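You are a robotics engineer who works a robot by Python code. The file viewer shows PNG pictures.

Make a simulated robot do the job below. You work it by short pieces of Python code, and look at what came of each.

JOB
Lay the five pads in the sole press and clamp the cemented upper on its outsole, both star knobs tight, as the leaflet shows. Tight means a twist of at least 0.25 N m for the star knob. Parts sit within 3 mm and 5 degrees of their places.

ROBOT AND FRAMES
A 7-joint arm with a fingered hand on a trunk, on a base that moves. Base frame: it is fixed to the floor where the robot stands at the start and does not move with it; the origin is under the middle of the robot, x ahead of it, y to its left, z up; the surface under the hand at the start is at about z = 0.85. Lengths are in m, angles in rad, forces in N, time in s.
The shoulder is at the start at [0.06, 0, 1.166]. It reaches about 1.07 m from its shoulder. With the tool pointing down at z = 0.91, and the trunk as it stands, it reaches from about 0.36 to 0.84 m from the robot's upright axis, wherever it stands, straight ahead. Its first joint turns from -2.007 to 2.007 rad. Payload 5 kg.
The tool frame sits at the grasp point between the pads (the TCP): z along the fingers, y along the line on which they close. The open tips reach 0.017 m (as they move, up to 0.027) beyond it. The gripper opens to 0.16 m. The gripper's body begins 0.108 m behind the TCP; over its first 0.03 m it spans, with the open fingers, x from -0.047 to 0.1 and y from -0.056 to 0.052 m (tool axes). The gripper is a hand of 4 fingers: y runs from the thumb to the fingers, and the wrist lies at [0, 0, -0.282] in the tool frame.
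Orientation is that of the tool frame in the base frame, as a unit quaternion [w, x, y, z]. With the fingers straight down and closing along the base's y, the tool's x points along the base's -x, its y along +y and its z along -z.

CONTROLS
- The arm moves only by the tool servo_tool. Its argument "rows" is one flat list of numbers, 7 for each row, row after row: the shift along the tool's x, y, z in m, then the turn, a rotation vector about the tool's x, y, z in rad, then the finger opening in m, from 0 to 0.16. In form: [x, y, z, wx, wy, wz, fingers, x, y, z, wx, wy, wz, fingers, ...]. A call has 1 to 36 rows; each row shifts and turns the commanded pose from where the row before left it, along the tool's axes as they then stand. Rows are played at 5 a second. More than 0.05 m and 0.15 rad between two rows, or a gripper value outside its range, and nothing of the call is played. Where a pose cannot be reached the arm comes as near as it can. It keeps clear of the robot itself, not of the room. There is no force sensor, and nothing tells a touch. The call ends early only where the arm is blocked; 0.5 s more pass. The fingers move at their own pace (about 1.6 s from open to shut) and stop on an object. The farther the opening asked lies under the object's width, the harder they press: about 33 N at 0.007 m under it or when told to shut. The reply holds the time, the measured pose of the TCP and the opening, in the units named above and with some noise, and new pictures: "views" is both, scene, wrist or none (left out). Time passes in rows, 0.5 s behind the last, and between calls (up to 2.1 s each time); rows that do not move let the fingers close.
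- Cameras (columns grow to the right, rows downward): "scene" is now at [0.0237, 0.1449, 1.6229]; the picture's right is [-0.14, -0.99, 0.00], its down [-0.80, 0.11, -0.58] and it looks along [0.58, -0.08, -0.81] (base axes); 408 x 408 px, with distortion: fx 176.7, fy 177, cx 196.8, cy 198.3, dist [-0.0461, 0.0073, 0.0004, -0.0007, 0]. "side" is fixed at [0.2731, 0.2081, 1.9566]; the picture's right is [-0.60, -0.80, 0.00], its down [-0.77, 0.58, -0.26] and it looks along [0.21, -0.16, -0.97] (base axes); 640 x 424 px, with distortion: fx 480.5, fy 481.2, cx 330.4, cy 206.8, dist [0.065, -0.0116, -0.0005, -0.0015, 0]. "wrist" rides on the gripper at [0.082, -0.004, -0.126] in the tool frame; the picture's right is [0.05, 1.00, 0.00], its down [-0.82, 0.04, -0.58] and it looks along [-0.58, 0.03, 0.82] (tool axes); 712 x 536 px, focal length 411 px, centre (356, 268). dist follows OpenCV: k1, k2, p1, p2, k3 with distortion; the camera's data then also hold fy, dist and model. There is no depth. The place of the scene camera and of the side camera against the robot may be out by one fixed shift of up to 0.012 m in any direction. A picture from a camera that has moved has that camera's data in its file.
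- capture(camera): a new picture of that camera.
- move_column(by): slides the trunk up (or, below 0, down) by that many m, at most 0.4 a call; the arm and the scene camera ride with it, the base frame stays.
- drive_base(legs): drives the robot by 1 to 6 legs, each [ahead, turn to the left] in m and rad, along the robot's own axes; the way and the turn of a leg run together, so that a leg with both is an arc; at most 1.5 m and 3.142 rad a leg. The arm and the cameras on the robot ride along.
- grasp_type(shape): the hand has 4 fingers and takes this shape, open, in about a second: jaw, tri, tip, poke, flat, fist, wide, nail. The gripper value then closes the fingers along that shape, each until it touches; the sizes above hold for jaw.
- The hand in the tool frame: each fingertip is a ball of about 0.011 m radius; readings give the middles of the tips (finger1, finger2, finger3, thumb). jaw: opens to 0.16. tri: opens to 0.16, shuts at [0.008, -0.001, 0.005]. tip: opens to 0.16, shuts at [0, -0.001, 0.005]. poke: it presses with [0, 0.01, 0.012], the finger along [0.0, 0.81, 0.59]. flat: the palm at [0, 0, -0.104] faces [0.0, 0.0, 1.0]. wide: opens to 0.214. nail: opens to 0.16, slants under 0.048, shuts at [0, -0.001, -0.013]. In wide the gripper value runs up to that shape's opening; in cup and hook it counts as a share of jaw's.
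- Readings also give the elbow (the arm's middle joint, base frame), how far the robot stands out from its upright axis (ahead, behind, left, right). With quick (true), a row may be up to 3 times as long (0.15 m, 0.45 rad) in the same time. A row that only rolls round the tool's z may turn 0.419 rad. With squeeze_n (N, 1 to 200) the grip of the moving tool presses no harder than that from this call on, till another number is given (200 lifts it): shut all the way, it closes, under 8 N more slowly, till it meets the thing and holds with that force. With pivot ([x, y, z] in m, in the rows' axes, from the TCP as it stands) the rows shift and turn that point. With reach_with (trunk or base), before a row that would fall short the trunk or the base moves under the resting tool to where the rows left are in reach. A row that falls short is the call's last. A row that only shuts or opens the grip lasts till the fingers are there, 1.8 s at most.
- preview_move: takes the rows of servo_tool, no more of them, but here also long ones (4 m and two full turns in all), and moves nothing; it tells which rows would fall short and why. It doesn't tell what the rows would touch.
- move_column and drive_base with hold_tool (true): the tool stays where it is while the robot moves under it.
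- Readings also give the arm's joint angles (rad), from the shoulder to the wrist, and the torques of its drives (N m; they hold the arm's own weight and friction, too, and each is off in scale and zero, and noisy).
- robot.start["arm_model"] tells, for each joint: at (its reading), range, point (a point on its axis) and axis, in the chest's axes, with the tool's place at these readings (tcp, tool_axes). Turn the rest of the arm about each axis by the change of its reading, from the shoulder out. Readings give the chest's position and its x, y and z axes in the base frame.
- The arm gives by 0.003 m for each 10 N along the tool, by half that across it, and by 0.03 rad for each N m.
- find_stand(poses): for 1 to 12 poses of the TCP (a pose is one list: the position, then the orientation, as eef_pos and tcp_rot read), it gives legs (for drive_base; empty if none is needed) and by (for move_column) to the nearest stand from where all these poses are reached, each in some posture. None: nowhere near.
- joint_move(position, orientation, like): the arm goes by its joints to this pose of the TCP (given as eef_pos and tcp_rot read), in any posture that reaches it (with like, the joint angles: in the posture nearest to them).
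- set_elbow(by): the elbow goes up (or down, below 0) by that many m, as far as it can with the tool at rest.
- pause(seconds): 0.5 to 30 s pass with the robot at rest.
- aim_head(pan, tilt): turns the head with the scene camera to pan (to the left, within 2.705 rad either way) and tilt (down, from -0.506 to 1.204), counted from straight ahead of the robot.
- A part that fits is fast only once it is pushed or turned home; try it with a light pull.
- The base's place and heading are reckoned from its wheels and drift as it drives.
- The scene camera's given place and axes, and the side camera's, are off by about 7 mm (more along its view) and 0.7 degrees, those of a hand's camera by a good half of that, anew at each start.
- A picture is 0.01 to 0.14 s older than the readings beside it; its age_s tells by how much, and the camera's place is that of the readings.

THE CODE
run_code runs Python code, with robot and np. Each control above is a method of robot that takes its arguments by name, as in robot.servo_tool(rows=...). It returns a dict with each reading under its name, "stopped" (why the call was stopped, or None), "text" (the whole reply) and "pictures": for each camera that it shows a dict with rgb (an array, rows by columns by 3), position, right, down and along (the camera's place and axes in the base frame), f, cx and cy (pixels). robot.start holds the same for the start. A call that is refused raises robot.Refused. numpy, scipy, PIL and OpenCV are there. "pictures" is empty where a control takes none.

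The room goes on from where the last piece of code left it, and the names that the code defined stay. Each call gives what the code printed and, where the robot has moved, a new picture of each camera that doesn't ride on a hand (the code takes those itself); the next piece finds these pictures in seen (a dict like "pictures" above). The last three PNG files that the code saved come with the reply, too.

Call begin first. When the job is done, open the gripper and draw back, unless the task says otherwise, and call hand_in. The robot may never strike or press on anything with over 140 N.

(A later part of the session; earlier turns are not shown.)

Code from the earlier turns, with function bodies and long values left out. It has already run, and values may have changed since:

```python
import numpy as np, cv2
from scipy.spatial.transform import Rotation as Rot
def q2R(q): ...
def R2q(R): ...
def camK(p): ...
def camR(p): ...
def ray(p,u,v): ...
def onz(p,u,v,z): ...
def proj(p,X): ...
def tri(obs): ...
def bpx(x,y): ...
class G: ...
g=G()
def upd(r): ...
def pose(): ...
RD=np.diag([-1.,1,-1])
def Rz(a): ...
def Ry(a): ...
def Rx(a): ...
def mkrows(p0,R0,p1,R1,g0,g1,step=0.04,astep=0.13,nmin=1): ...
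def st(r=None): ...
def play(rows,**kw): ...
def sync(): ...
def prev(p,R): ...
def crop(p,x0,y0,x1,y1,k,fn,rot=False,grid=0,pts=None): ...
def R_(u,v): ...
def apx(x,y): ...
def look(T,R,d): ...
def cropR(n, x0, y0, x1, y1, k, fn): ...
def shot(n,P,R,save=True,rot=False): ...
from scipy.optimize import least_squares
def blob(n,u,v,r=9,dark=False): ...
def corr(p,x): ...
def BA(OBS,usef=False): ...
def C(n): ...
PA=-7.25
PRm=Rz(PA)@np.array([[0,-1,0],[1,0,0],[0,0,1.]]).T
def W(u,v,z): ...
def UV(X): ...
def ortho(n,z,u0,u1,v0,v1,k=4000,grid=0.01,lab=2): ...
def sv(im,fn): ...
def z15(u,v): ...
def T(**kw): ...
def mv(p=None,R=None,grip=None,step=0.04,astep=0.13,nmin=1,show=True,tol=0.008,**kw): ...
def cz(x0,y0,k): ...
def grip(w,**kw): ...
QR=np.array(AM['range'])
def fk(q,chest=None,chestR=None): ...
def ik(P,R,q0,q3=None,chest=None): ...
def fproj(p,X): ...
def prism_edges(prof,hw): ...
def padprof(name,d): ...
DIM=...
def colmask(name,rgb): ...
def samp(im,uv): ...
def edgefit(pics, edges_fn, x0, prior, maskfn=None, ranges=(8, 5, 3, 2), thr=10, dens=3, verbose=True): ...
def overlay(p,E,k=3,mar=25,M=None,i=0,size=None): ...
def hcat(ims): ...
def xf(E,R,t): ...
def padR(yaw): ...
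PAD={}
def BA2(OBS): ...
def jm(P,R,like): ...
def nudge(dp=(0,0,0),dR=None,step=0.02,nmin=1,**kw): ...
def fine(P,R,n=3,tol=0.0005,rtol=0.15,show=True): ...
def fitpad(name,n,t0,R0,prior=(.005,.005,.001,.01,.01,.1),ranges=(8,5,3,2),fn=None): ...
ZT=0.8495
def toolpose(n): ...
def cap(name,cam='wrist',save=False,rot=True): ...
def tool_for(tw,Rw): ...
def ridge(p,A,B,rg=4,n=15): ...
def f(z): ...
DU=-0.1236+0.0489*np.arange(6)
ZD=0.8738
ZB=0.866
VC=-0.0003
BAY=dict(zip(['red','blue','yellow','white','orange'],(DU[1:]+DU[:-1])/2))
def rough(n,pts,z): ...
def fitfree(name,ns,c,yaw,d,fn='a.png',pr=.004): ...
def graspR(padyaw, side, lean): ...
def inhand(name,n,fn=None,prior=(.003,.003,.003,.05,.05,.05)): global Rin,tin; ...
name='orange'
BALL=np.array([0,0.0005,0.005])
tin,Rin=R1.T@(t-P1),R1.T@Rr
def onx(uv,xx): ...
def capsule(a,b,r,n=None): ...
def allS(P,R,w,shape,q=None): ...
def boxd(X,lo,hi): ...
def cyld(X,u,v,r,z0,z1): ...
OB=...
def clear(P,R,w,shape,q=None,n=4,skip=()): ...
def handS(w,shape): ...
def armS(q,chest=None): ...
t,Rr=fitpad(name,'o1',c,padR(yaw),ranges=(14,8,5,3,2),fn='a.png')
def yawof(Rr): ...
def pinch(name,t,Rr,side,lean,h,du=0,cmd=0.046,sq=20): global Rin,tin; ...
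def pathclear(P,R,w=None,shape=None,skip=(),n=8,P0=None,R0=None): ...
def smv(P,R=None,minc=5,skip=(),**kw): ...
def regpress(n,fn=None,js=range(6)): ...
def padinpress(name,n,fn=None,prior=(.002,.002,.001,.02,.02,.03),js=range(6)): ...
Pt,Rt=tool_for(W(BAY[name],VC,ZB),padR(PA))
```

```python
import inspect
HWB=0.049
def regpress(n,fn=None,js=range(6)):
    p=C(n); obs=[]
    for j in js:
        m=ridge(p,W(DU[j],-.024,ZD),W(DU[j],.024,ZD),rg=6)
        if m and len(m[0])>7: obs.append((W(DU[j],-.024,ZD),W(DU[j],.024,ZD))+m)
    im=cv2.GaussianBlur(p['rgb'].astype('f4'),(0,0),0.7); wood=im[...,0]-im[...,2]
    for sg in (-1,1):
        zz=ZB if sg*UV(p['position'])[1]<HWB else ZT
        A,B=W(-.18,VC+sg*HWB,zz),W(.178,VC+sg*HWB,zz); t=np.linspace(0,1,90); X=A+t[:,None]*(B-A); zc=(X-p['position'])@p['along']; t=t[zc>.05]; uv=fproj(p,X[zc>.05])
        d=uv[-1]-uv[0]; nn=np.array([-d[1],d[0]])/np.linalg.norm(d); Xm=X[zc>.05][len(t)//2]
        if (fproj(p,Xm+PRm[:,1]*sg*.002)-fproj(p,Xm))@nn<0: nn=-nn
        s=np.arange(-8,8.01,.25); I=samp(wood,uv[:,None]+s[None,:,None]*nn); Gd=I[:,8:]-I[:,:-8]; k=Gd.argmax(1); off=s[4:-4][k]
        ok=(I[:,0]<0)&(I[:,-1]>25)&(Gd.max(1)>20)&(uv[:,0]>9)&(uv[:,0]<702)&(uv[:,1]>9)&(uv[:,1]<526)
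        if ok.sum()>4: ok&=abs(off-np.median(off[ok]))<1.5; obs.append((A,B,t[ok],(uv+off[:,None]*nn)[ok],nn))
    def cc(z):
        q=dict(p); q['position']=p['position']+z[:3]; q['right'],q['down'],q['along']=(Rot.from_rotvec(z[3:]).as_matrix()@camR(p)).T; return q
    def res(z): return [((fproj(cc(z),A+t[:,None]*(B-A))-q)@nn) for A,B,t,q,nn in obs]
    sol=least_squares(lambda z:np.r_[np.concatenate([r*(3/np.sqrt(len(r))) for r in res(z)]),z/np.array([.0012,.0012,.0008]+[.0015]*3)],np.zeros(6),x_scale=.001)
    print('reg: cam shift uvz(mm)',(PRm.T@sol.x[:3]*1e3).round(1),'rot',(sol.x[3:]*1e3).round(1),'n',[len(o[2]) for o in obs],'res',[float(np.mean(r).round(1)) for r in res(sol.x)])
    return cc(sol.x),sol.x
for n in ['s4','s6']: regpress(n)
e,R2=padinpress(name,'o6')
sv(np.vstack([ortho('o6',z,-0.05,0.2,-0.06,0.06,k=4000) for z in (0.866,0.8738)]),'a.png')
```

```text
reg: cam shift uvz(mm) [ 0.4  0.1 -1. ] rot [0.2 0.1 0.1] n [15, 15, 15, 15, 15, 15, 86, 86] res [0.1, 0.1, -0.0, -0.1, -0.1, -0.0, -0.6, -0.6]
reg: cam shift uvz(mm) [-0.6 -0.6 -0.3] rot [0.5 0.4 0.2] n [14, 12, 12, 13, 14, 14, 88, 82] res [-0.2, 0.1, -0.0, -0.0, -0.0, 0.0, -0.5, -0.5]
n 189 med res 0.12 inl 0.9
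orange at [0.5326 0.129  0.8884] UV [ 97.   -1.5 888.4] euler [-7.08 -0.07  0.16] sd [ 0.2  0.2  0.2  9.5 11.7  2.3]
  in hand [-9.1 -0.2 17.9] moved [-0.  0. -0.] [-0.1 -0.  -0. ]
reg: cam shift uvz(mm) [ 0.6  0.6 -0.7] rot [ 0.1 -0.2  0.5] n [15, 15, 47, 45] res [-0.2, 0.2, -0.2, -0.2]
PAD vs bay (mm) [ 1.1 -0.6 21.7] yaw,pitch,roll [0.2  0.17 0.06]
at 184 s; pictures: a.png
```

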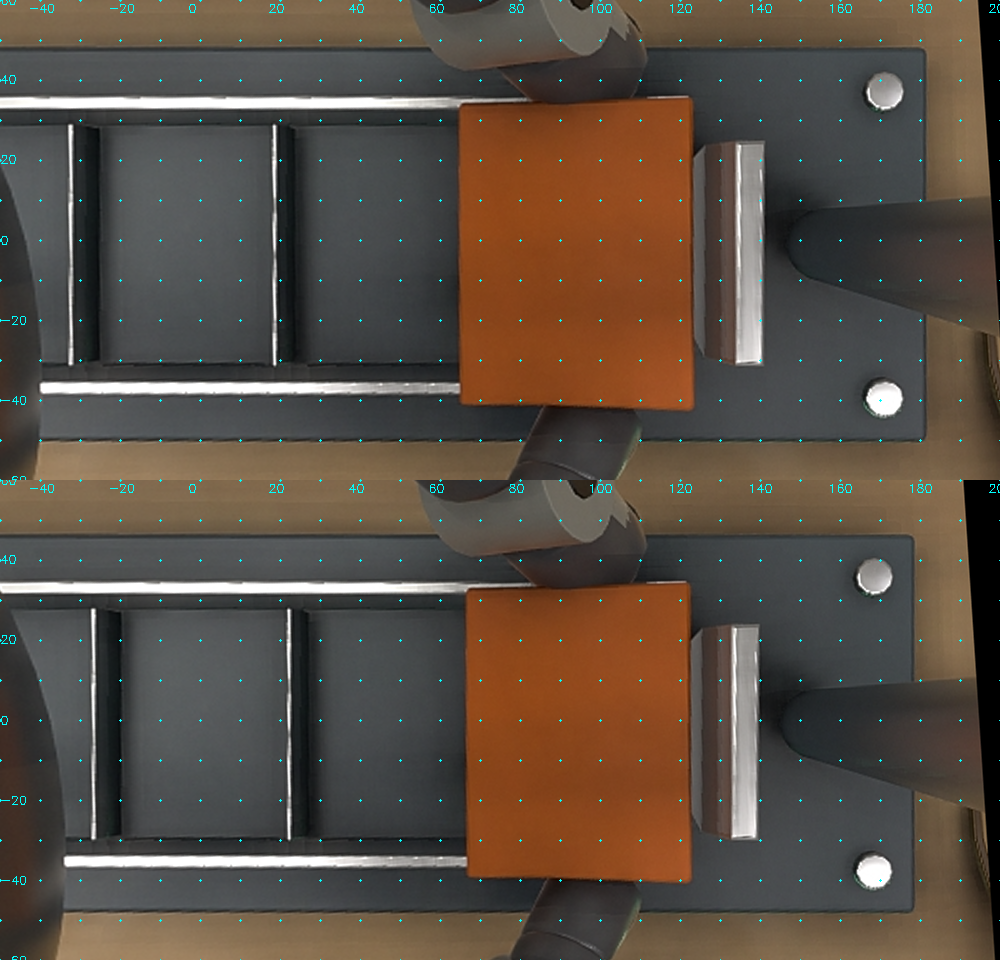

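```python
def steer(e,R2,h,gain=1.0,step=0.004):
    d=PRm@np.array([-e[0]*gain,-e[1]*gain,h-e[2]]); yw=Rot.from_matrix(PRm.T@R2).as_euler('zyx',degrees=True)[0]
    dR=Rz(-yw) if abs(yw)>0.4 else np.eye(3)
    piv=g.cp+g.cR@tin; nudge(d+(dR-np.eye(3))@(g.cp-piv),dR,step=step); upd(robot.pause(seconds=0.5))
steer(e,R2,0.011); cap('o6'); e,R2=padinpress(name,'o6')
steer(e,R2,0.0055,step=0.002); st(); cap('o7'); e,R2=padinpress(name,'o7','a.png')
```

```text
n 185 med res 0.2 inl 0.88
orange at [0.5333 0.1286 0.8782] UV [ 97.3  -0.8 878.2] euler [-6.75  1.   -1.39] sd [ 0.2  0.2  0.2  8.4 12.3  2.8]
  in hand [-9.2  0.2 18.6] moved [-0.   0.4  0.7] [-0.7  1.6 -0.6]
reg: cam shift uvz(mm) [-0.7  0.2 -1.4] rot [ 0.6 -0.2  0.3] n [15, 15, 45, 40] res [-0.2, 0.2, -0.3, -0.3]
PAD vs bay (mm) [ 0.1 -0.3 10.9] yaw,pitch,roll [ 0.5  -1.47 -0.81]
t 187.2 pos [0.5324 0.1298 0.8933] err(mm) [-2.4 -0.7  1. ] rot err(deg) [-0.3  0.4  0.2] gap 0.0517 stop None 
  q [-0.333, 0.726, 0.19, 1.766, -0.922, 1.234, -2.47] tau [-0.02, -27.93, 2.77, -6.47, -0.28, 0.34, 0.02] elb [0.3269, 0.0993, 1.4287] chestz 1.1662
n 187 med res 0.15 inl 0.86
orange at [0.5335 0.1292 0.8719] UV [ 96.7  -0.7 871.9] euler [-7.27  1.79 -1.59] sd [ 0.2  0.2  0.2  9.1 11.5  2.4]
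  in hand [-9.   0.3 18.6] moved [ 0.2  0.1 -0. ] [-0.1  0.4 -0. ]
reg: cam shift uvz(mm) [-0.4 -0.2  0.4] rot [ 1.  -0.1  0.3] n [9, 14, 42, 39] res [-0.3, 0.3, -0.1, -0.1]
PAD vs bay (mm) [-0.3 -0.7  6.3] yaw,pitch,roll [-0.06 -1.75 -1.58]
at 187 s; pictures: scene, side, a.png
```

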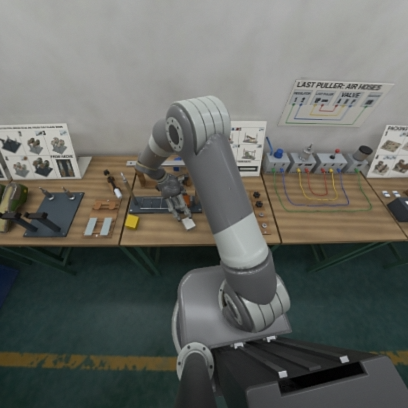

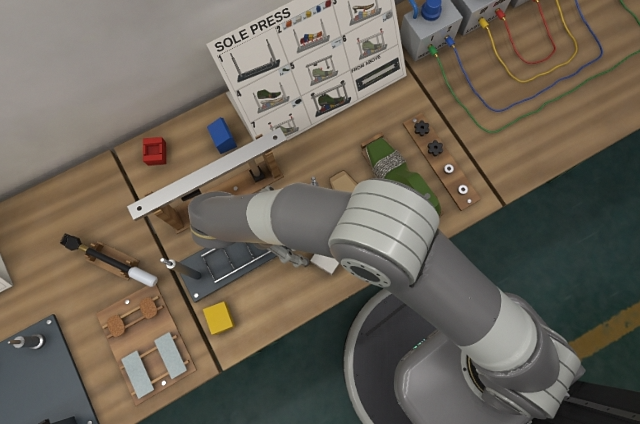

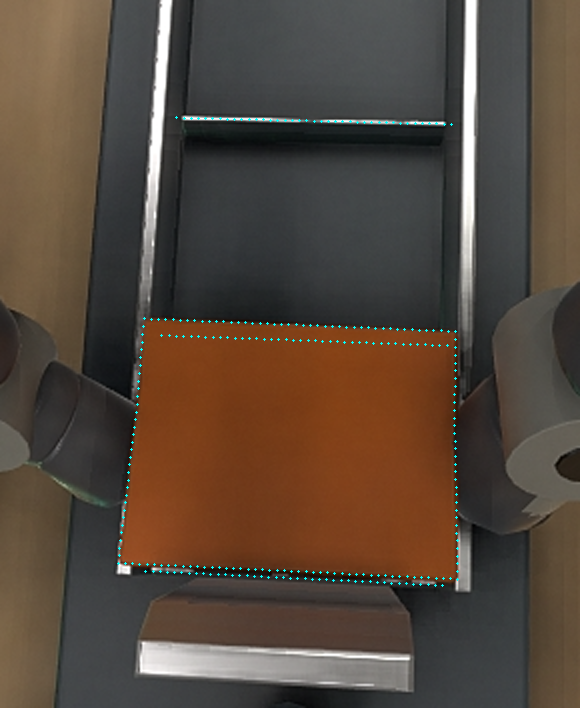

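```python
def padcheck(name,n,fn=None,ranges=(8,5,3,2)):
    q,z=regpress(n); E0=prism_edges(padprof(name,DIM[name]),DIM[name][1]/2)
    ef=lambda x,i: xf(E0,PRm@Rot.from_rotvec(x[3:6]).as_matrix(),W(BAY[name]+x[0],VC+x[1],ZB+x[2]))
    x,sd,M=edgefit([q],ef,np.zeros(6),[.003,.003,.004,.08,.08,.05],lambda im:colmask(name,im),ranges=ranges)
    print('SEATED?',name,(x[:3]*1e3).round(1),np.degrees(x[3:]).round(1),'sd',(sd[:3]*1e3).round(1),np.degrees(sd[3:]).round(1))
    if fn: sv(overlay(q,ef(np.zeros(6),0),k=2,mar=60),fn)
    return x
def release(w=0.074):
    r=play([[0,0,0,0,0,0,a] for a in np.linspace(0.05,0.064,8)]); grip(w)
release(); nudge([0,0,0.02],step=0.01); upd(robot.pause(seconds=0.5))
cap('t'); padcheck(name,'t','a.png')
```

```text
gap 0.0732 [[0.0303, 0.1232, -0.0124], [-0.0006, 0.047, 0.0069], [-0.0298, 0.1255, -0.0149], [0.0003, -0.0493, 0.0037]]
reg: cam shift uvz(mm) [-0.5  1.  -0.3] rot [ 0.9 -0.5  1.3] n [15, 15, 8, 52, 50] res [-0.3, -0.1, 0.3, -0.4, -0.4]
n 155 med res 0.21 inl 0.81
SEATED? orange [ 0.9  0.6 -0.7] [ 2.8 -2.3  0.4] sd [0.4 0.5 0.5] [1.3 0.9 0.2]
at 191 s; pictures: scene, side, a.png
```

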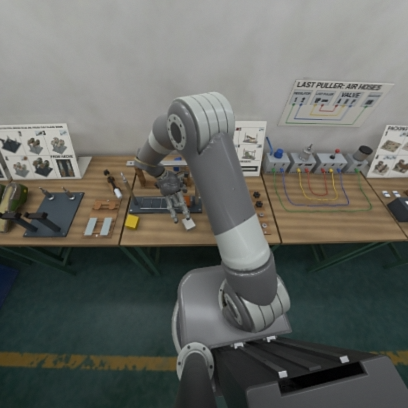

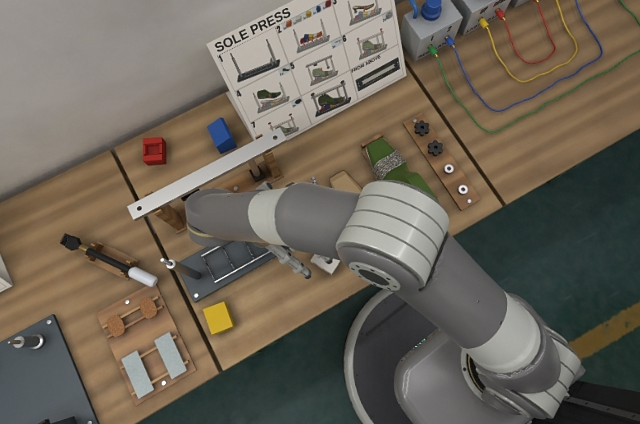

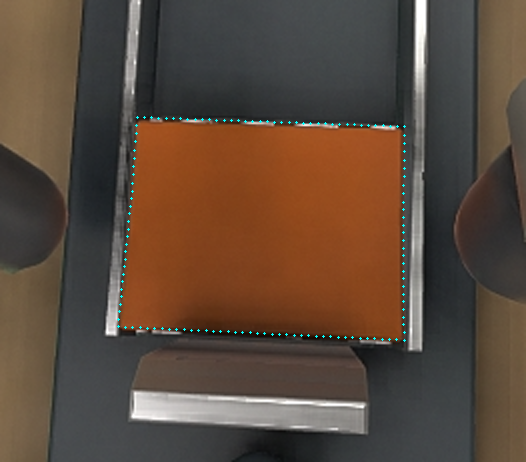

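```python
smv(g.cp+PRm@[-0.01,0,0.07],step=0.02)
for lean in (12,20):
  for q3 in (0.2,0.5,0.8):
    R=graspR(21,1,lean); P=np.array([.4197,.124,.865])-R@BALL; q,e=ik(P,R,[-0.2,.6,q3,1.8,-.5,.9,-2.6]); print(lean,'pick',q.round(2),clear(P,R,.078,'tip',q))
    R=graspR(PA,1,lean); P=W(BAY['white'],0,0.886)-R@BALL; q,e=ik(P,R,[-0.2,.6,q3,1.8,-.5,.9,-2.6]); print('   place',q.round(2),clear(P,R,.066,'tip',q,skip=('rails','bed')))
R=graspR(21,1,20); prev([.4197,.124,.95],R)
```

```text
clear [('postR', 16), ('rails', 24), ('toestop', 28), ('bed', 29)] q [-0.35  0.59  0.19  1.73 -0.91  1.42 -2.62] lim 0.38 ikerr 0.0
12 pick [-0.31  0.46  0.2   2.32 -0.81  0.57 -2.55] [('sole', 3), ('table', 4), ('bed', 8), ('rails', 13)]
   place [-0.3   0.66  0.2   1.81 -0.66  0.97 -2.51] [('table', 25), ('postR', 26), ('bar', 43), ('rod', 46)]
12 pick [-0.03  0.5   0.5   2.32 -1.06  0.68 -2.4 ] [('sole', 3), ('table', 4), ('bed', 8), ('rails', 13)]
   place [-0.06  0.72  0.5   1.81 -0.93  1.07 -2.37] [('table', 25), ('postR', 26), ('bar', 43), ('rod', 46)]
12 pick [ 0.23  0.61  0.8   2.32 -1.31  0.85 -2.29] [('sole', 3), ('table', 4), ('bed', 8), ('rails', 13)]
   place [ 0.15  0.83  0.8   1.81 -1.22  1.22 -2.26] [('table', 25), ('postR', 26), ('bar', 43), ('rod', 46)]
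20 pick [-0.4   0.5   0.2   2.3  -1.02  0.7  -2.35] [('table', 4), ('bed', 9), ('sole', 9), ('rails', 14)]
   place [-0.36  0.72  0.2   1.73 -0.81  1.15 -2.46] [('table', 25), ('postL', 43), ('bar', 44), ('postR', 47)]
20 pick [-0.13  0.55  0.5   2.3  -1.23  0.84 -2.25] [('table', 4), ('bed', 9), ('sole', 9), ('rails', 14)]
   place [-0.13  0.78  0.5   1.73 -1.07  1.26 -2.35] [('table', 25), ('bar', 44), ('postL', 45), ('postR', 47)]
20 pick [ 0.13  0.66  0.8   2.3  -1.46  1.04 -2.19] [('table', 4), ('bed', 9), ('sole', 9), ('rails', 14)]
   place [ 0.07  0.9   0.8   1.73 -1.35  1.43 -2.27] [('table', 25), ('bar', 44), ('postL', 46), ('postR', 47)]
every row is in reach
fingertips at the last pose, as now bent (base frame): [[0.312, 0.057, 0.973], [0.375, 0.104, 0.944], [0.289, 0.11, 0.954], [0.464, 0.14, 0.947]]
at 193 s; pictures: scene, side
```

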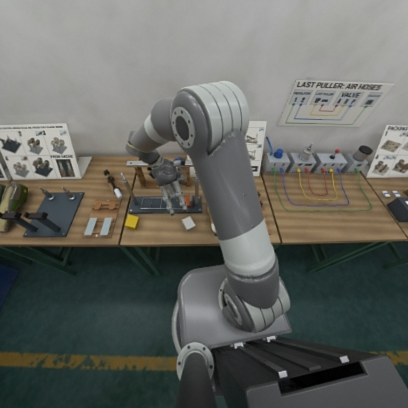

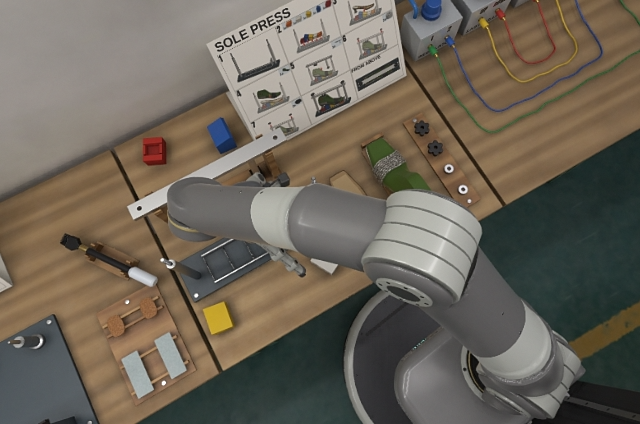

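```python
OB['sole']=lambda X:boxd(X,[.21,-.19,.8],[.29,.06,.93])
def pinch(name,t,Rr,side,lean,h,du=0,cmd=0.046,sq=20,lift=0.016):
    global tin,Rin
    yaw=yawof(Rr); c=np.array([t[0],t[1],ZT]); R=graspR(yaw,side,lean); P=c+padR(yaw)@[du,0,h]-R@BALL
    mv(np.r_[P[:2],max(g.cp[2],P[2]+.02)],R,step=0.02,show=False); mv(P+[0,0,0.012],step=0.012,show=False); mv(P,step=0.005)
    cap('o2'); t,Rr=fitpad(name,'o2',c,padR(yaw)); P1,R1=toolpose('o2'); tin,Rin=R1.T@(t-P1),R1.T@Rr; print(tin)
    assert abs(tin[1])<0.005
    grip(0.064); grip(cmd,squeeze_n=sq)
    nudge([0,0,lift],step=0.005); cap('o4'); inhand(name,'o4')
    upd(robot.pause(seconds=2)); cap('o5',save=True); inhand(name,'o5'); print(g.r['fingertips'])
name='white'; DIM[name][:2]=[.0444,.0578]; c=np.r_[PAD[name][:2],ZT]; yaw=21
R=graspR(yaw,1,16); P=c+[0,0,0.0155]-R@BALL
smv([0.45,0.16,0.99],graspR(0,1,20),grip=0.078); smv(P+[0,0,0.1],R); smv(P+[0,0,0.06],R,step=0.02); upd(robot.pause(seconds=0.5))
cap('o1'); t,Rr=fitpad(name,'o1',c,padR(yaw),fn='a.png')
assert np.linalg.norm(t-c)<0.005
pinch(name,t,Rr,1,16,0.0148,du=-0.0005)
```

```text
clear [('bar', 37), ('postR', 39), ('upR', 47), ('rod', 47)] q [-0.4   0.36  0.21  2.04 -0.75  1.17 -2.58] lim 0.42 ikerr 0.0
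clear [('postR', 53), ('sole', 56), ('toestop', 57), ('rails', 84)] q [-0.25  0.23  0.31  2.3  -0.75  0.87 -2.78] lim 0.22 ikerr 0.0
clear [('sole', 22), ('toestop', 43), ('rails', 47), ('bed', 49)] q [-0.21  0.33  0.36  2.31 -0.85  0.79 -2.62] lim 0.26 ikerr 0.0
n 132 med res 0.1 inl 1.0
white at [0.4192 0.1236 0.849 ] UV [ 116.6 -113.4  849. ] euler [20.92 -0.04 -0.09] sd [0.2 0.2 0.4 9.2 9.5 3.7]
t 198.9 pos [0.4185 0.1246 0.8706] err(mm) [-0.5 -0.9  1.5] rot err(deg) [ 0.  -0.2 -0. ] gap 0.0767 stop None 
  q [-0.309, 0.476, 0.251, 2.316, -0.974, 0.648, -2.403] tau [-0.27, -21.87, 2.41, -3.83, -0.14, 0.35, -0.01] elb [0.2559, 0.0773, 1.4889] chestz 1.1664
n 185 med res 0.15 inl 1.0
white at [0.4184 0.1238 0.8495] UV [ 116.5 -114.2  849.5] euler [21.11  0.08 -0.05] sd [0.2 0.2 0.2 7.1 8.3 2.8]
[-0.0053  0.0013  0.0194]
gap 0.0605 [[0.0303, 0.1208, -0.0104], [-0.0003, 0.0399, 0.006], [-0.0297, 0.1237, -0.0134], [0.0003, -0.0435, 0.0038]]
gap 0.0519 [[0.0295, 0.1094, -0.0021], [-0.0001, 0.0363, 0.0063], [-0.0299, 0.1107, -0.0037], [0.0001, -0.0389, 0.0035]]
n 179 med res 0.21 inl 0.92
white at [0.4173 0.1232 0.8647] UV [ 117.3 -115.2  864.7] euler [21.4   0.55  0.36] sd [ 0.3  0.3  0.3 11.3 15.5  4.2]
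  in hand [-5.8  0.8 19.2] moved [-0.5 -0.5 -0.2] [-0.3 -0.5 -0.3]
n 180 med res 0.22 inl 0.92
white at [0.4173 0.1232 0.8646] UV [ 117.3 -115.2  864.6] euler [21.32  0.48  0.41] sd [ 0.3  0.3  0.3 11.4 15.5  4.2]
  in hand [-5.8  0.8 19.2] moved [-0. -0.  0.] [ 0.1 -0.   0.1]
[[0.0296, 0.0943, 0.0047], [-0.0001, 0.0363, 0.0063], [-0.0303, 0.0931, 0.0048], [0.0001, -0.0389, 0.0035]]
at 205 s; pictures: scene, side, a.png, o5.png
```

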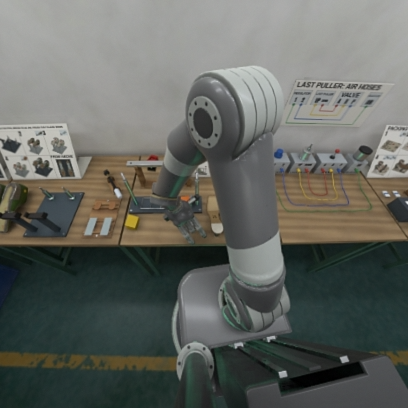

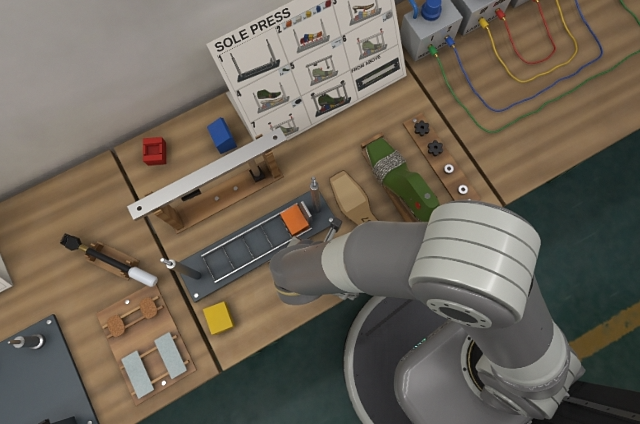

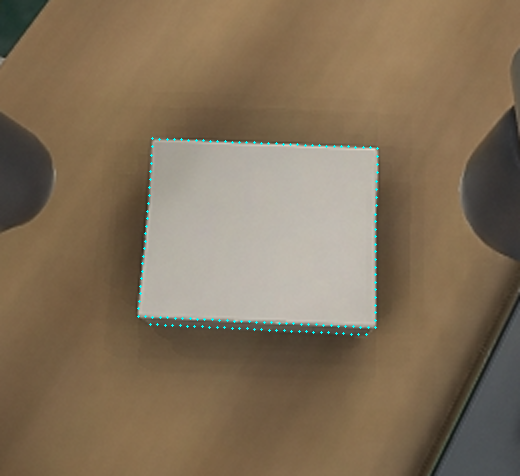

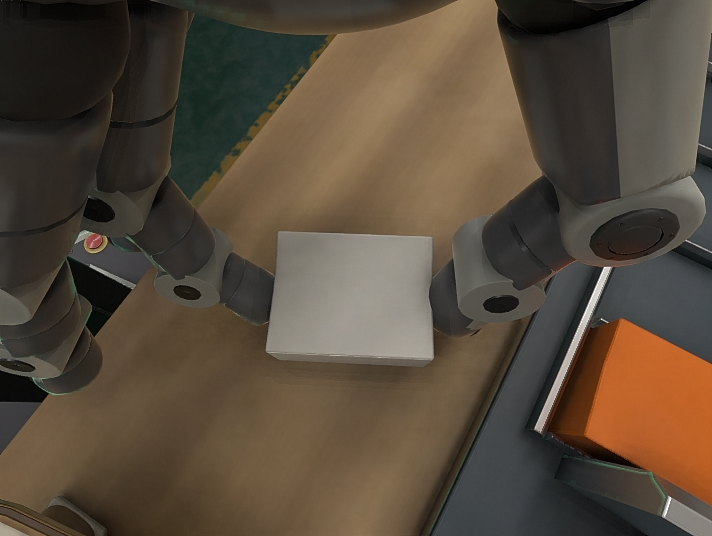

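```python
PRI=(.001,.001,.0005,.004,.004,.01)
def carry(name,via):
    Pt,Rt=tool_for(W(BAY[name],VC,ZB),padR(PA))
    for v in via: smv(v,Rt,step=0.02)
    smv(Pt+[0,0,0.06],Rt,step=0.015); smv(Pt+[0,0,0.03],Rt,step=0.01); upd(robot.pause(seconds=0.5)); st()
    cap('o6'); return padinpress(name,'o6',prior=PRI)
nudge([0,0,0.06]); e,R2=carry(name,[W(0.05,-0.06,0.95)])
assert np.abs(e[:2]).max()<0.004
steer(e,R2,0.012); st(); cap('o6'); e,R2=padinpress(name,'o6','a.png',prior=PRI)
```

```text
clear [('sole', 34), ('postR', 43), ('toestop', 47), ('rails', 58)] q [-0.26  0.51  0.35  1.95 -0.79  1.13 -2.4 ] lim 0.6 ikerr 0.0
clear [('postR', 36), ('bar', 41), ('rod', 50), ('rails', 53)] q [-0.27  0.6   0.28  1.77 -0.8   1.19 -2.52] lim 0.48 ikerr 0.0
clear [('rails', 23), ('bed', 31), ('postR', 37), ('bar', 41)] q [-0.29  0.65  0.25  1.78 -0.79  1.12 -2.48] lim 0.53 ikerr 0.0
t 210.2 pos [0.5403 0.1774 0.9171] err(mm) [-0.4 -0.4  1. ] rot err(deg) [-0.2  0.  -0.2] gap 0.0519 stop None 
  q [-0.297, 0.648, 0.244, 1.784, -0.787, 1.121, -2.477] tau [-0.12, -29.06, 3.16, -7.1, -0.3, 0.34, 0.0] elb [0.31, 0.0881, 1.4501] chestz 1.1664
n 179 med res 0.23 inl 0.97
white at [0.5402 0.1763 0.897 ] UV [ 49.1   0.  897. ] euler [-7.55 -0.2  -0.2 ] sd [0.1 0.1 0.2 3.8 3.9 2.6]
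  in hand [-5.8  0.8 19.2] moved [-0. -0.  0.] [-0.   0.   0.1]
reg: cam shift uvz(mm) [ 0.2 -0.3 -0.9] rot [ 0.9 -0.1  1.7] n [9, 15, 14, 58, 53] res [-0.3, -0.1, 0.3, -0.3, -0.4]
PAD vs bay (mm) [ 1.6 -0.  30.2] yaw,pitch,roll [-0.2  -0.12  0.22]
t 212.0 pos [0.5393 0.1772 0.8979] err(mm) [-1.6 -2.1  0. ] rot err(deg) [-0.2  0.  -0.2] gap 0.0519 stop None 
  q [-0.302, 0.679, 0.239, 1.784, -0.792, 1.087, -2.445] tau [-0.05, -29.31, 3.2, -7.01, -0.25, 0.34, 0.01] elb [0.3183, 0.0918, 1.4428] chestz 1.1664
n 179 med res 0.2 inl 0.95
white at [0.5395 0.176  0.879 ] UV [ 49.5  -0.6 879. ] euler [-7.56 -0.15 -0.21] sd [0.1 0.1 0.2 3.8 3.9 2.4]
  in hand [-5.6  0.7 18.9] moved [ 0.2 -0.1 -0.3] [-0.  -0.   0.2]
reg: cam shift uvz(mm) [-1.3  0.3 -0.5] rot [ 0.6 -0.1 -0.1] n [15, 15, 50, 38] res [-0.2, 0.1, -0.2, -0.2]
PAD vs bay (mm) [ 0.6 -0.1 12.6] yaw,pitch,roll [-0.31 -0.16  0.17]
at 212 s; pictures: scene, side, a.png
```

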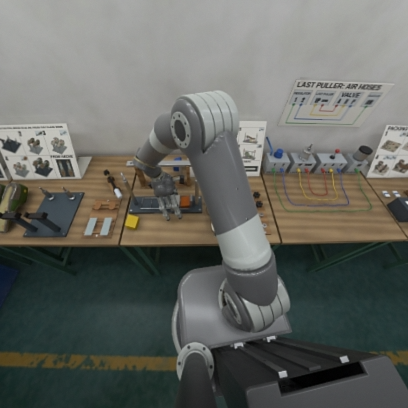

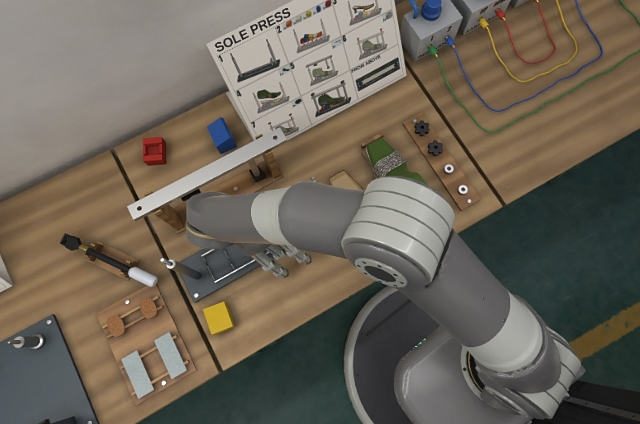

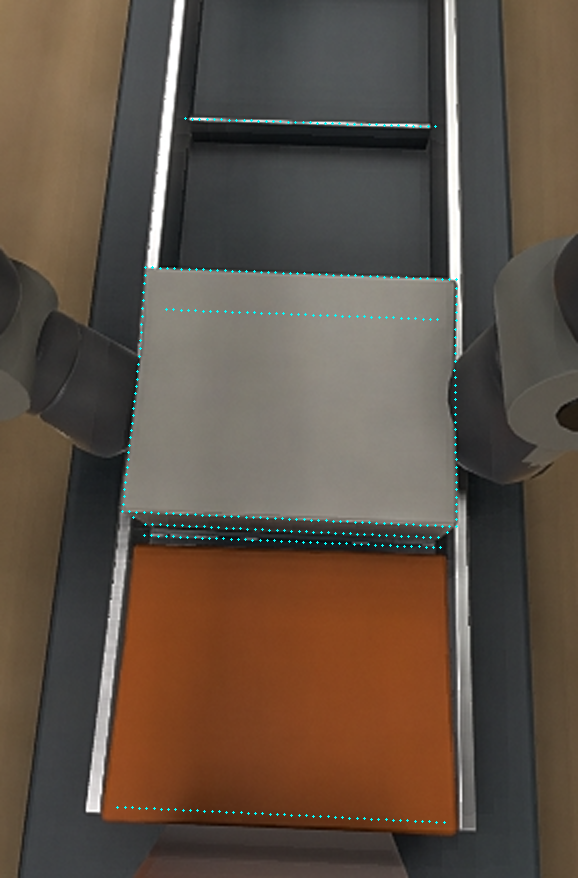

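```python
steer(e,R2,0.0065,step=0.002); st(); cap('o7'); e,R2=padinpress(name,'o7',prior=PRI)
assert np.abs(e[:2]).max()<0.0015
release(); nudge([0,0,0.03],step=0.01); upd(robot.pause(seconds=0.5))
cap('t'); padcheck(name,'t','a.png'); padcheck('orange','t')
```

```text
t 213.5 pos [0.5391 0.1781 0.8949] err(mm) [-1.9 -1.8  3.1] rot err(deg) [-0.1  0.3 -0.1] gap 0.0522 stop None 
  q [-0.304, 0.691, 0.239, 1.777, -0.792, 1.086, -2.447] tau [-0.77, -26.15, 4.05, -6.78, 0.11, -0.3, 0.1] elb [0.3203, 0.0905, 1.4394] chestz 1.1665
n 169 med res 0.16 inl 0.92
white at [0.5396 0.1774 0.8743] UV [ 48.   -0.8 874.3] euler [-7.74  0.07 -0.24] sd [0.1 0.1 0.2 3.8 3.9 2.5]
  in hand [-5.7  0.5 18.8] moved [-0.1 -0.2 -0.1] [-0.  -0.   0.2]
reg: cam shift uvz(mm) [-0.   0.3  0.3] rot [ 1.  -0.2  0.5] n [15, 15, 11, 46, 38] res [-0.3, -0.2, 0.3, -0.5, -0.5]
PAD vs bay (mm) [ 0.3 -0.2  8.6] yaw,pitch,roll [-0.46 -0.19 -0.03]
gap 0.0727 [[0.0299, 0.1246, -0.0145], [0.0, 0.0471, 0.0063], [-0.03, 0.1253, -0.015], [-0.0005, -0.0491, 0.0035]]
reg: cam shift uvz(mm) [ 0.7 -1.4 -0. ] rot [1.6 0.2 1.1] n [15, 15, 15, 14, 64, 67] res [-0.3, -0.2, -0.1, 0.4, -0.7, -0.7]
n 116 med res 0.09 inl 0.95
SEATED? white [2.1 2.  7.6] [ 3.6 -2.8  0.4] sd [0.4 0.4 0.5] [1.3 1.4 0.3]
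reg: cam shift uvz(mm) [ 0.7 -1.4 -0. ] rot [1.6 0.2 1.1] n [15, 15, 15, 14, 64, 67] res [-0.3, -0.2, -0.1, 0.4, -0.7, -0.7]
n 143 med res 0.13 inl 0.99
SEATED? orange [ 1.4 -0.  -0.8] [ 0.3 -0.9  0.3] sd [0.8 0.5 0.5] [1.4 2.2 0.2]
at 218 s; pictures: scene, side, a.png
```

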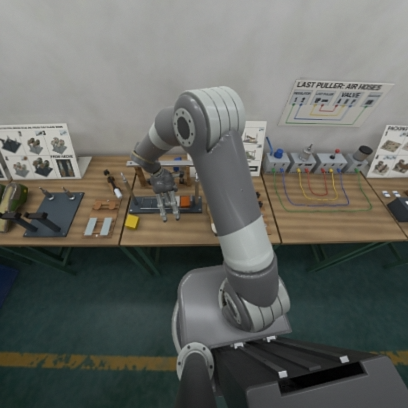

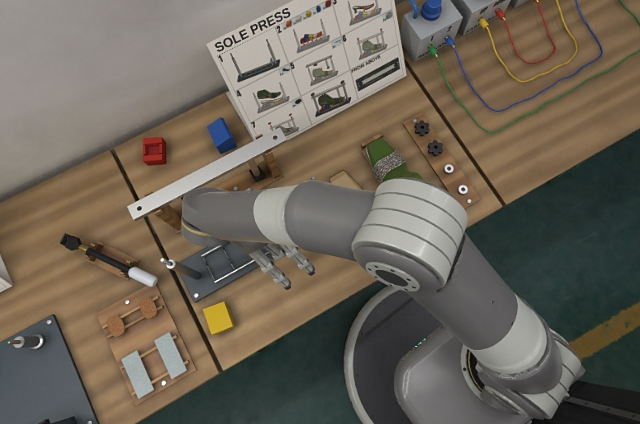

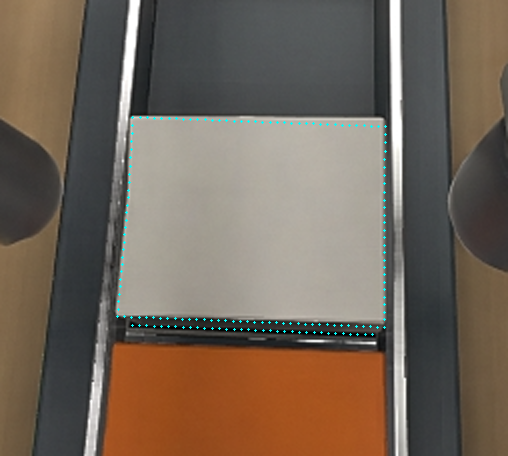

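```python
smv(g.cp+[0,0,0.04]); cap('t2')
smv([0.44,0.22,0.99],graspR(PA,1,5)); 
smv([0.42,0.21,0.99],Rz(35)@RD)
Rf=Rz(PA)@Ry(-15)@RD
smv(W(0.045,-0.085,0.93),Rf); upd(robot.pause(seconds=0.5)); cap('f1',save=True)
padcheck('white','f1','a.png',ranges=(12,8,5,3,2)); padcheck('orange','f1')
```

```text
clear [('rails', 31), ('bar', 36), ('bed', 37), ('postR', 39)] q [-0.3   0.58  0.25  1.76 -0.77  1.22 -2.56] lim 0.45 ikerr 0.0
clear [('bar', 36), ('postR', 40), ('rod', 48), ('rails', 70)] q [-0.34  0.31  0.26  2.07 -0.45  0.98 -2.55] lim 0.45 ikerr 0.0
clear [('postR', 77), ('toestop', 93), ('rails', 100), ('bed', 107)] q [-0.15  0.24  0.41  2.18 -0.37  0.87 -1.76] lim 0.38 ikerr 0.0
clear [('bed', 55), ('toestop', 57), ('rails', 57), ('table', 64)] q [-0.26  0.32  0.32  2.32 -0.84  0.47 -0.36] lim 0.24 ikerr 0.0
reg: cam shift uvz(mm) [-0.9 -0.9 -0.4] rot [0.2 0.6 0.4] n [13, 8, 11] res [0.0, -0.1, -0.1]
n 131 med res 0.25 inl 0.92
SEATED? white [-0.3  1.8  3.3] [ 5.1  0.2 -0. ] sd [0.3 0.6 0.5] [0.3 0.8 0.4]
reg: cam shift uvz(mm) [-0.9 -0.9 -0.4] rot [0.2 0.6 0.4] n [13, 8, 11] res [0.0, -0.1, -0.1]
n 68 med res 0.08 inl 0.99
SEATED? orange [ 1.   2.1 -0.9] [0.3 0.  0.3] sd [0.5 1.7 1.2] [0.5 0.7 0.4]
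at 224 s; pictures: scene, side, f1.png, a.png
```

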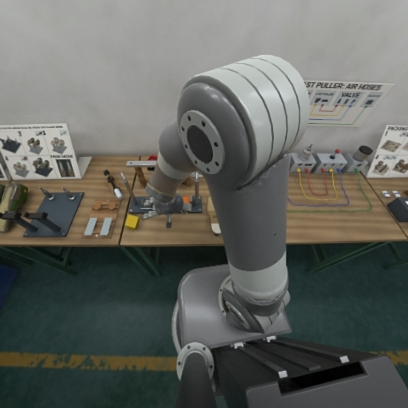

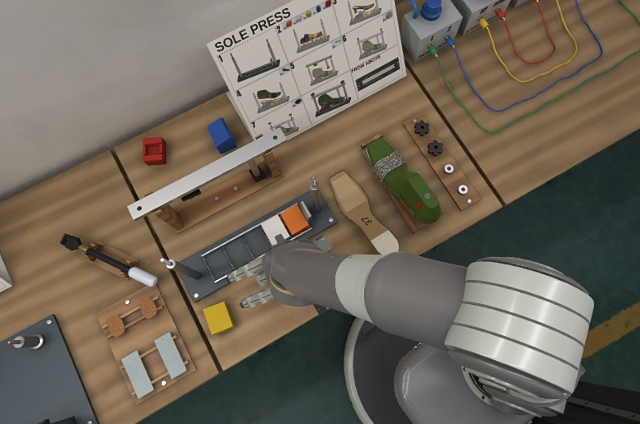

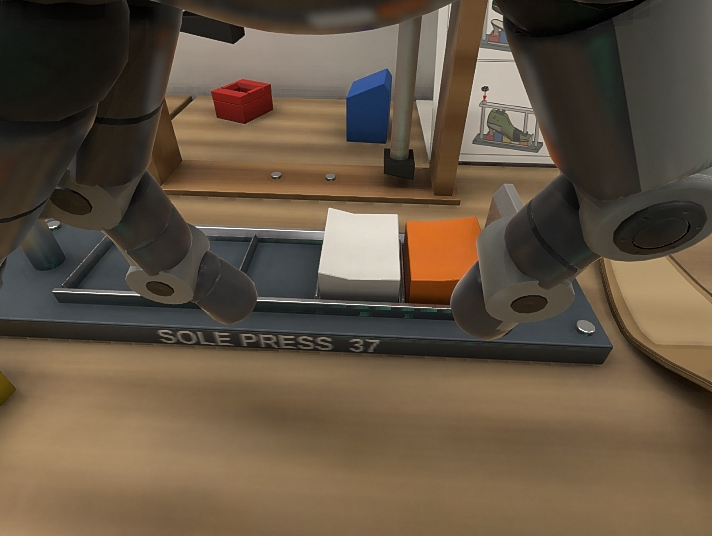

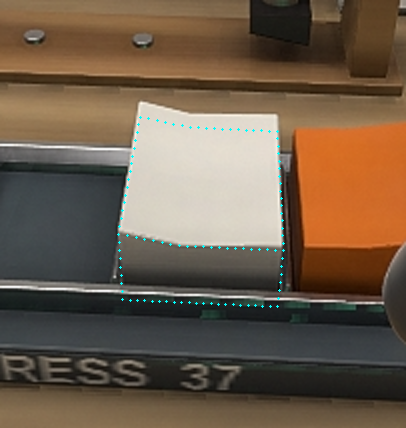

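```python
smv(W(0.04,-0.085,0.97),Rf); smv([0.44,0.21,0.98],Rz(35)@RD)
R=graspR(PA,1,14); TH=np.array([0,-0.050,0.004])
smv([0.45,0.2,0.98],R)
P=W(BAY['white']+0.002,0.019,0.8875+0.011)-R@TH
smv(P+[0,0,0.04],R,step=0.02); smv(P+[0,0,0.009],R,step=0.01); st()
mv(P+[0,0,0.002],step=0.002); cap('t'); padcheck('white','t')
mv(P+[0,0,-0.001],step=0.002); cap('t'); padcheck('white','t')
nudge([0,0,0.03],step=0.01); upd(robot.pause(seconds=0.5)); cap('t'); padcheck('white','t','a.png')
```

```text
clear [('bed', 55), ('rails', 57), ('toestop', 57), ('table', 64)] q [-0.58  0.21 -0.02  2.3  -0.51  0.53 -0.69] lim 0.27 ikerr 0.0
clear [('postR', 63), ('toestop', 70), ('postL', 72), ('rails', 89)] q [-0.48  0.27  0.03  2.14 -0.23  0.85 -1.89] lim 0.43 ikerr 0.0
clear [('postR', 66), ('toestop', 77), ('rails', 89), ('bed', 97)] q [-0.39  0.39  0.24  2.   -0.64  1.12 -2.49] lim 0.52 ikerr 0.0
clear [('postR', 31), ('rails', 52), ('bed', 60), ('toestop', 63)] q [-0.23  0.55  0.32  1.88 -0.75  1.1  -2.48] lim 0.52 ikerr 0.0
clear [('rails', 20), ('bed', 28), ('postR', 31), ('table', 45)] q [-0.27  0.6   0.28  1.89 -0.74  1.03 -2.44] lim 0.56 ikerr 0.0
t 230.7 pos [0.5069 0.1803 0.912 ] err(mm) [-2.6 -0.4  0.6] rot err(deg) [ 0.1  0.1 -0.2] gap 0.0736 stop None 
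  q [-0.304, 0.59, 0.236, 1.894, -0.702, 1.018, -2.461] tau [-0.12, -27.21, 2.89, -6.84, -0.2, 0.2, 0.08] elb [0.2941, 0.0825, 1.4689] chestz 1.1667
t 231.7 pos [0.5078 0.1793 0.9068] err(mm) [-1.7 -1.4  2.4] rot err(deg) [ 0.1 -0.3 -0.4] gap 0.073 stop None 
  q [-0.307, 0.599, 0.234, 1.895, -0.705, 1.002, -2.443] tau [-0.61, -23.96, 2.8, -5.57, -0.06, -0.07, -0.1] elb [0.2959, 0.0841, 1.4643] chestz 1.1668
reg: cam shift uvz(mm) [-0.1 -0.   0.6] rot [1.5 0.1 0.1] n [15, 15, 15, 15, 61, 50] res [-0.2, -0.2, -0.2, 0.3, -0.5, -0.5]
n 119 med res 0.15 inl 0.88
SEATED? white [2.6 0.2 3.9] [-1.  -5.7  0.3] sd [0.2 0.3 0.5] [0.8 1.  0.3]
t 232.5 pos [0.5073 0.1816 0.9068] err(mm) [-2.2  0.9  5.4] rot err(deg) [ 0.1 -0.9 -0.4] gap 0.0737 stop None 
  q [-0.314, 0.595, 0.229, 1.904, -0.71, 0.986, -2.424] tau [1.01, -21.32, 1.89, -4.19, 0.01, -0.08, -0.05] elb [0.2922, 0.0864, 1.4638] chestz 1.166
reg: cam shift uvz(mm) [ 0.1 -0.6  0.2] rot [1.4 0.4 0.2] n [15, 15, 15, 14, 62, 55] res [-0.1, -0.2, -0.3, 0.4, -0.5, -0.6]
n 117 med res 0.13 inl 0.87
SEATED? white [2.6 0.3 4.1] [-0.6 -5.7  0.3] sd [0.1 0.4 0.4] [0.9 0.8 0.3]
reg: cam shift uvz(mm) [-0.7  2.  -0.6] rot [ 0.6 -0.4  0.2] n [15, 14, 15, 14, 62, 59] res [-0.1, -0.2, -0.1, 0.2, -0.7, -0.6]
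n 103 med res 0.14 inl 0.86
SEATED? white [3.4 0.1 3. ] [ -0.9 -12.5   0.5] sd [0.3 0.4 0.6] [0.9 2.  0.4]
at 234 s; pictures: scene, side, a.png
```

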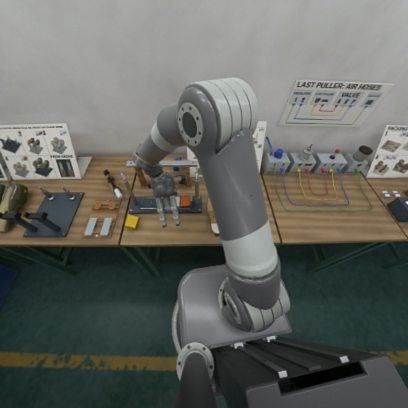

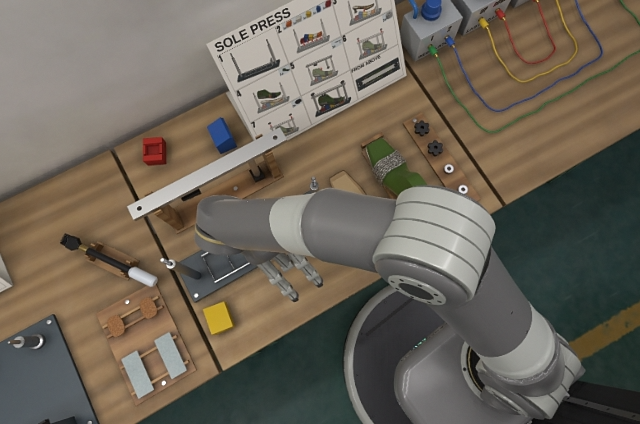

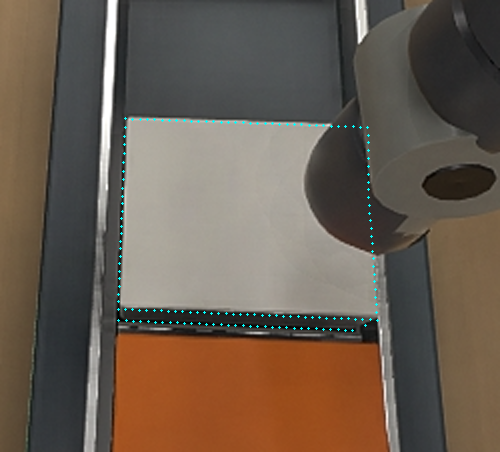

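```python
smv([0.46,0.21,0.99],graspR(PA,1,5)); smv([0.43,0.21,0.99],Rz(35)@RD)
smv(W(0.06,-0.085,0.94),Rf); upd(robot.pause(seconds=0.5)); cap('f1')
padcheck('white','f1','a.png',ranges=(5,3,2)); padcheck('orange','f1')
cropR('f1',250,170,480,350,4,'b.png')
```

```text
clear [('postR', 31), ('rails', 40), ('bed', 48), ('toestop', 61)] q [-0.31  0.33  0.25  2.03 -0.46  0.99 -2.6 ] lim 0.41 ikerr 0.0
clear [('postR', 66), ('toestop', 87), ('rails', 99), ('bed', 107)] q [-0.19  0.25  0.36  2.16 -0.36  0.88 -1.78] lim 0.41 ikerr 0.0
clear [('toestop', 54), ('postR', 64), ('rails', 64), ('bed', 64)] q [-0.27  0.27  0.27  2.35 -0.74  0.46 -0.47] lim 0.22 ikerr 0.0
reg: cam shift uvz(mm) [ 0.  -0.4 -0.3] rot [0.  0.4 0. ] n [15, 9] res [0.0, -0.0]
n 122 med res 0.13 inl 0.98
SEATED? white [-0.4  1.9 -0.2] [ 0.  -0.2  0.2] sd [0.3 0.6 0.5] [0.3 0.6 0.3]
reg: cam shift uvz(mm) [ 0.  -0.4 -0.3] rot [0.  0.4 0. ] n [15, 9] res [0.0, -0.0]
n 89 med res 0.12 inl 0.97
SEATED? orange [ 0.9  2.6 -1.7] [ 0.2 -0.2 -0.1] sd [0.3 1.  0.7] [0.3 0.7 0.4]
at 239 s; pictures: scene, side, a.png, b.png
```

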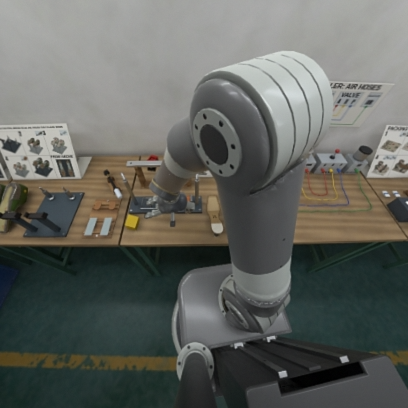

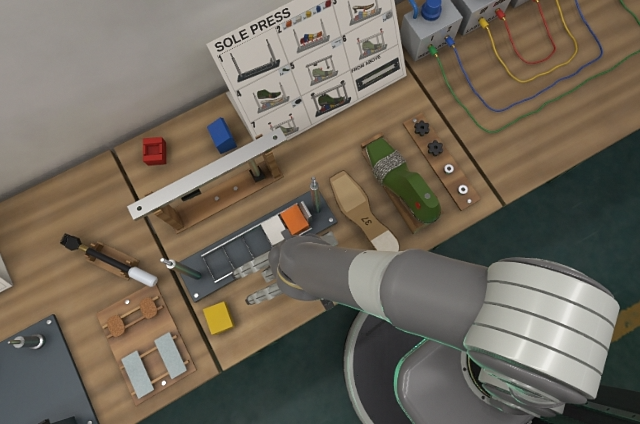

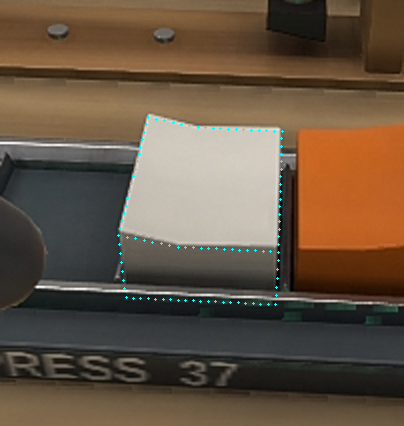

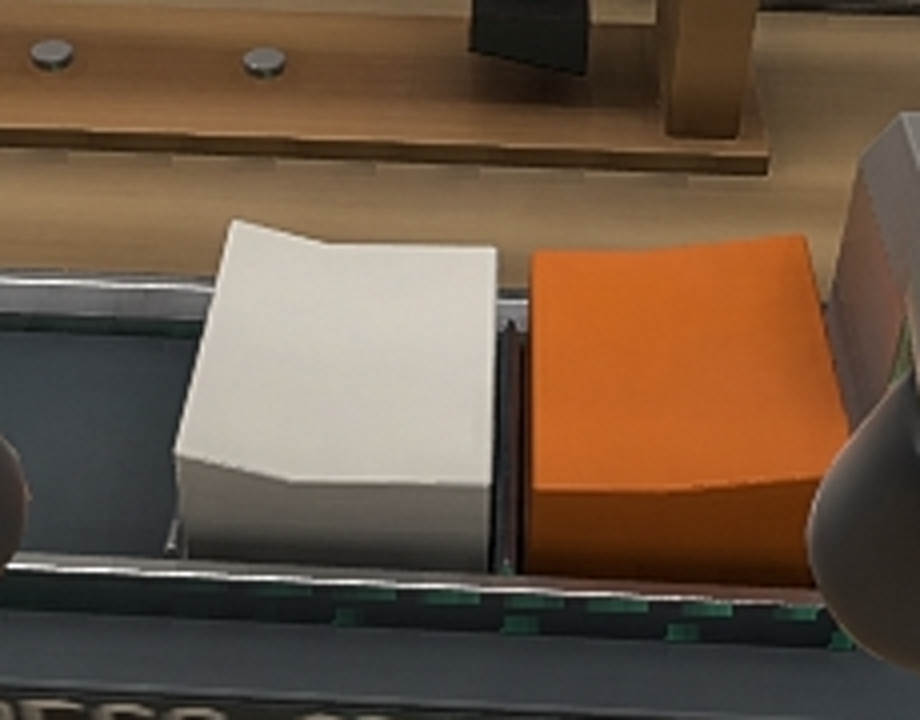

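```python
name='yellow'; DIM[name][:2]=[.0444,.0578]; c=np.r_[PAD[name][:2],ZT]; yaw=-13.9
smv(W(0.02,-0.1,0.99),Rz(PA)@RD); smv([0.43,0.26,0.99],Rz(40)@RD)
R=graspR(yaw,1,8); P=c+[0,0,0.027]-R@BALL
smv([0.44,0.33,0.98],R,grip=0.078); smv(P+[0,0,0.065],R,step=0.02); upd(robot.pause(seconds=0.5)); st()
cap('o1'); t,Rr=fitpad(name,'o1',c,padR(yaw),fn='a.png')
assert np.linalg.norm(t-c)<0.005
pathclear(P,R)
pinch(name,t,Rr,1,8,0.027,du=-0.002)
```

```text
clear [('toestop', 54), ('rails', 64), ('bed', 64), ('postL', 66)] q [-0.54  0.27 -0.03  2.11 -0.22  0.89 -1.17] lim 0.46 ikerr 0.0
clear [('postL', 66), ('postR', 91), ('toestop', 101), ('rails', 108)] q [-0.48  0.29  0.15  2.08 -0.3   0.9  -1.84] lim 0.49 ikerr 0.0
clear [('postL', 51), ('rails', 94), ('bed', 99), ('table', 114)] q [-0.5   0.5   0.32  1.81 -0.59  1.16 -2.26] lim 0.75 ikerr 0.0
clear [('postL', 8), ('rails', 61), ('bed', 64), ('table', 80)] q [-0.53  0.68  0.38  1.62 -0.68  1.21 -2.17] lim 0.83 ikerr 0.0
t 245.2 pos [0.4561 0.3873 0.9454] err(mm) [-2.8 -1.8 -1.1] rot err(deg) [-0.1  0.2 -0.1] gap 0.0776 stop None 
  q [-0.545, 0.677, 0.363, 1.634, -0.668, 1.197, -2.178] tau [0.09, -29.76, 4.58, -7.76, 0.08, 0.11, 0.02] elb [0.2867, 0.1507, 1.4482] chestz 1.1658
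n 166 med res 0.13 inl 0.96
yellow at [0.4563 0.3886 0.8498] UV [-150.9 -110.   849.8] euler [-13.74   0.04  -0.26] sd [0.3 0.1 0.3 4.5 8.5 4.7]
clear [('bed', 0), ('postL', 8), ('rails', 15), ('table', 15)] q [-0.55  0.79  0.36  1.64 -0.7   1.08 -2.09] lim 0.91 ikerr 0.0
t 247.9 pos [0.4556 0.3909 0.8814] err(mm) [-1.8 -0.2 -0.1] rot err(deg) [-0.1  0.2 -0.3] gap 0.0771 stop None 
  q [-0.564, 0.785, 0.344, 1.637, -0.679, 1.073, -2.094] tau [0.13, -30.6, 3.93, -7.37, -0.27, -0.08, 0.06] elb [0.3042, 0.1706, 1.4152] chestz 1.1658
n 248 med res 0.18 inl 0.87
yellow at [0.4574 0.3894 0.8493] UV [-151.9 -109.   849.3] euler [-14.08  -0.08  -0.86] sd [0.2 0.1 0.2 3.2 6.1 3.4]
[-0.0031 -0.0008  0.0318]
gap 0.0636 [[0.03, 0.1249, -0.0155], [-0.0002, 0.0421, 0.0059], [-0.0301, 0.1216, -0.0117], [-0.0006, -0.0441, 0.0039]]
gap 0.0522 [[0.0303, 0.1126, -0.0054], [0.0001, 0.0364, 0.006], [-0.0302, 0.1122, -0.0037], [0.0, -0.0396, 0.004]]
n 254 med res 0.12 inl 0.95
yellow at [0.4554 0.3879 0.8662] UV [-150.1 -110.8  866.2] euler [-14.04   0.01  -1.26] sd [0.2 0.1 0.1 3.3 7.6 3.5]
  in hand [-2.9  0.5 31.4] moved [ 0.2  1.3 -0.5] [-0.   0.5  0. ]
n 255 med res 0.12 inl 0.95
yellow at [0.4556 0.3882 0.866 ] UV [-150.4 -110.7  866. ] euler [-14.02   0.07  -1.25] sd [0.2 0.1 0.1 3.3 7.6 3.5]
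  in hand [-2.9  0.5 31.4] moved [-0.  0.  0.] [-0.1 -0.  -0. ]
[[0.0306, 0.0944, 0.0051], [0.0001, 0.0364, 0.006], [-0.0302, 0.1028, 0.0007], [0.0, -0.0396, 0.004]]
at 254 s; pictures: scene, side, a.png, o5.png
```

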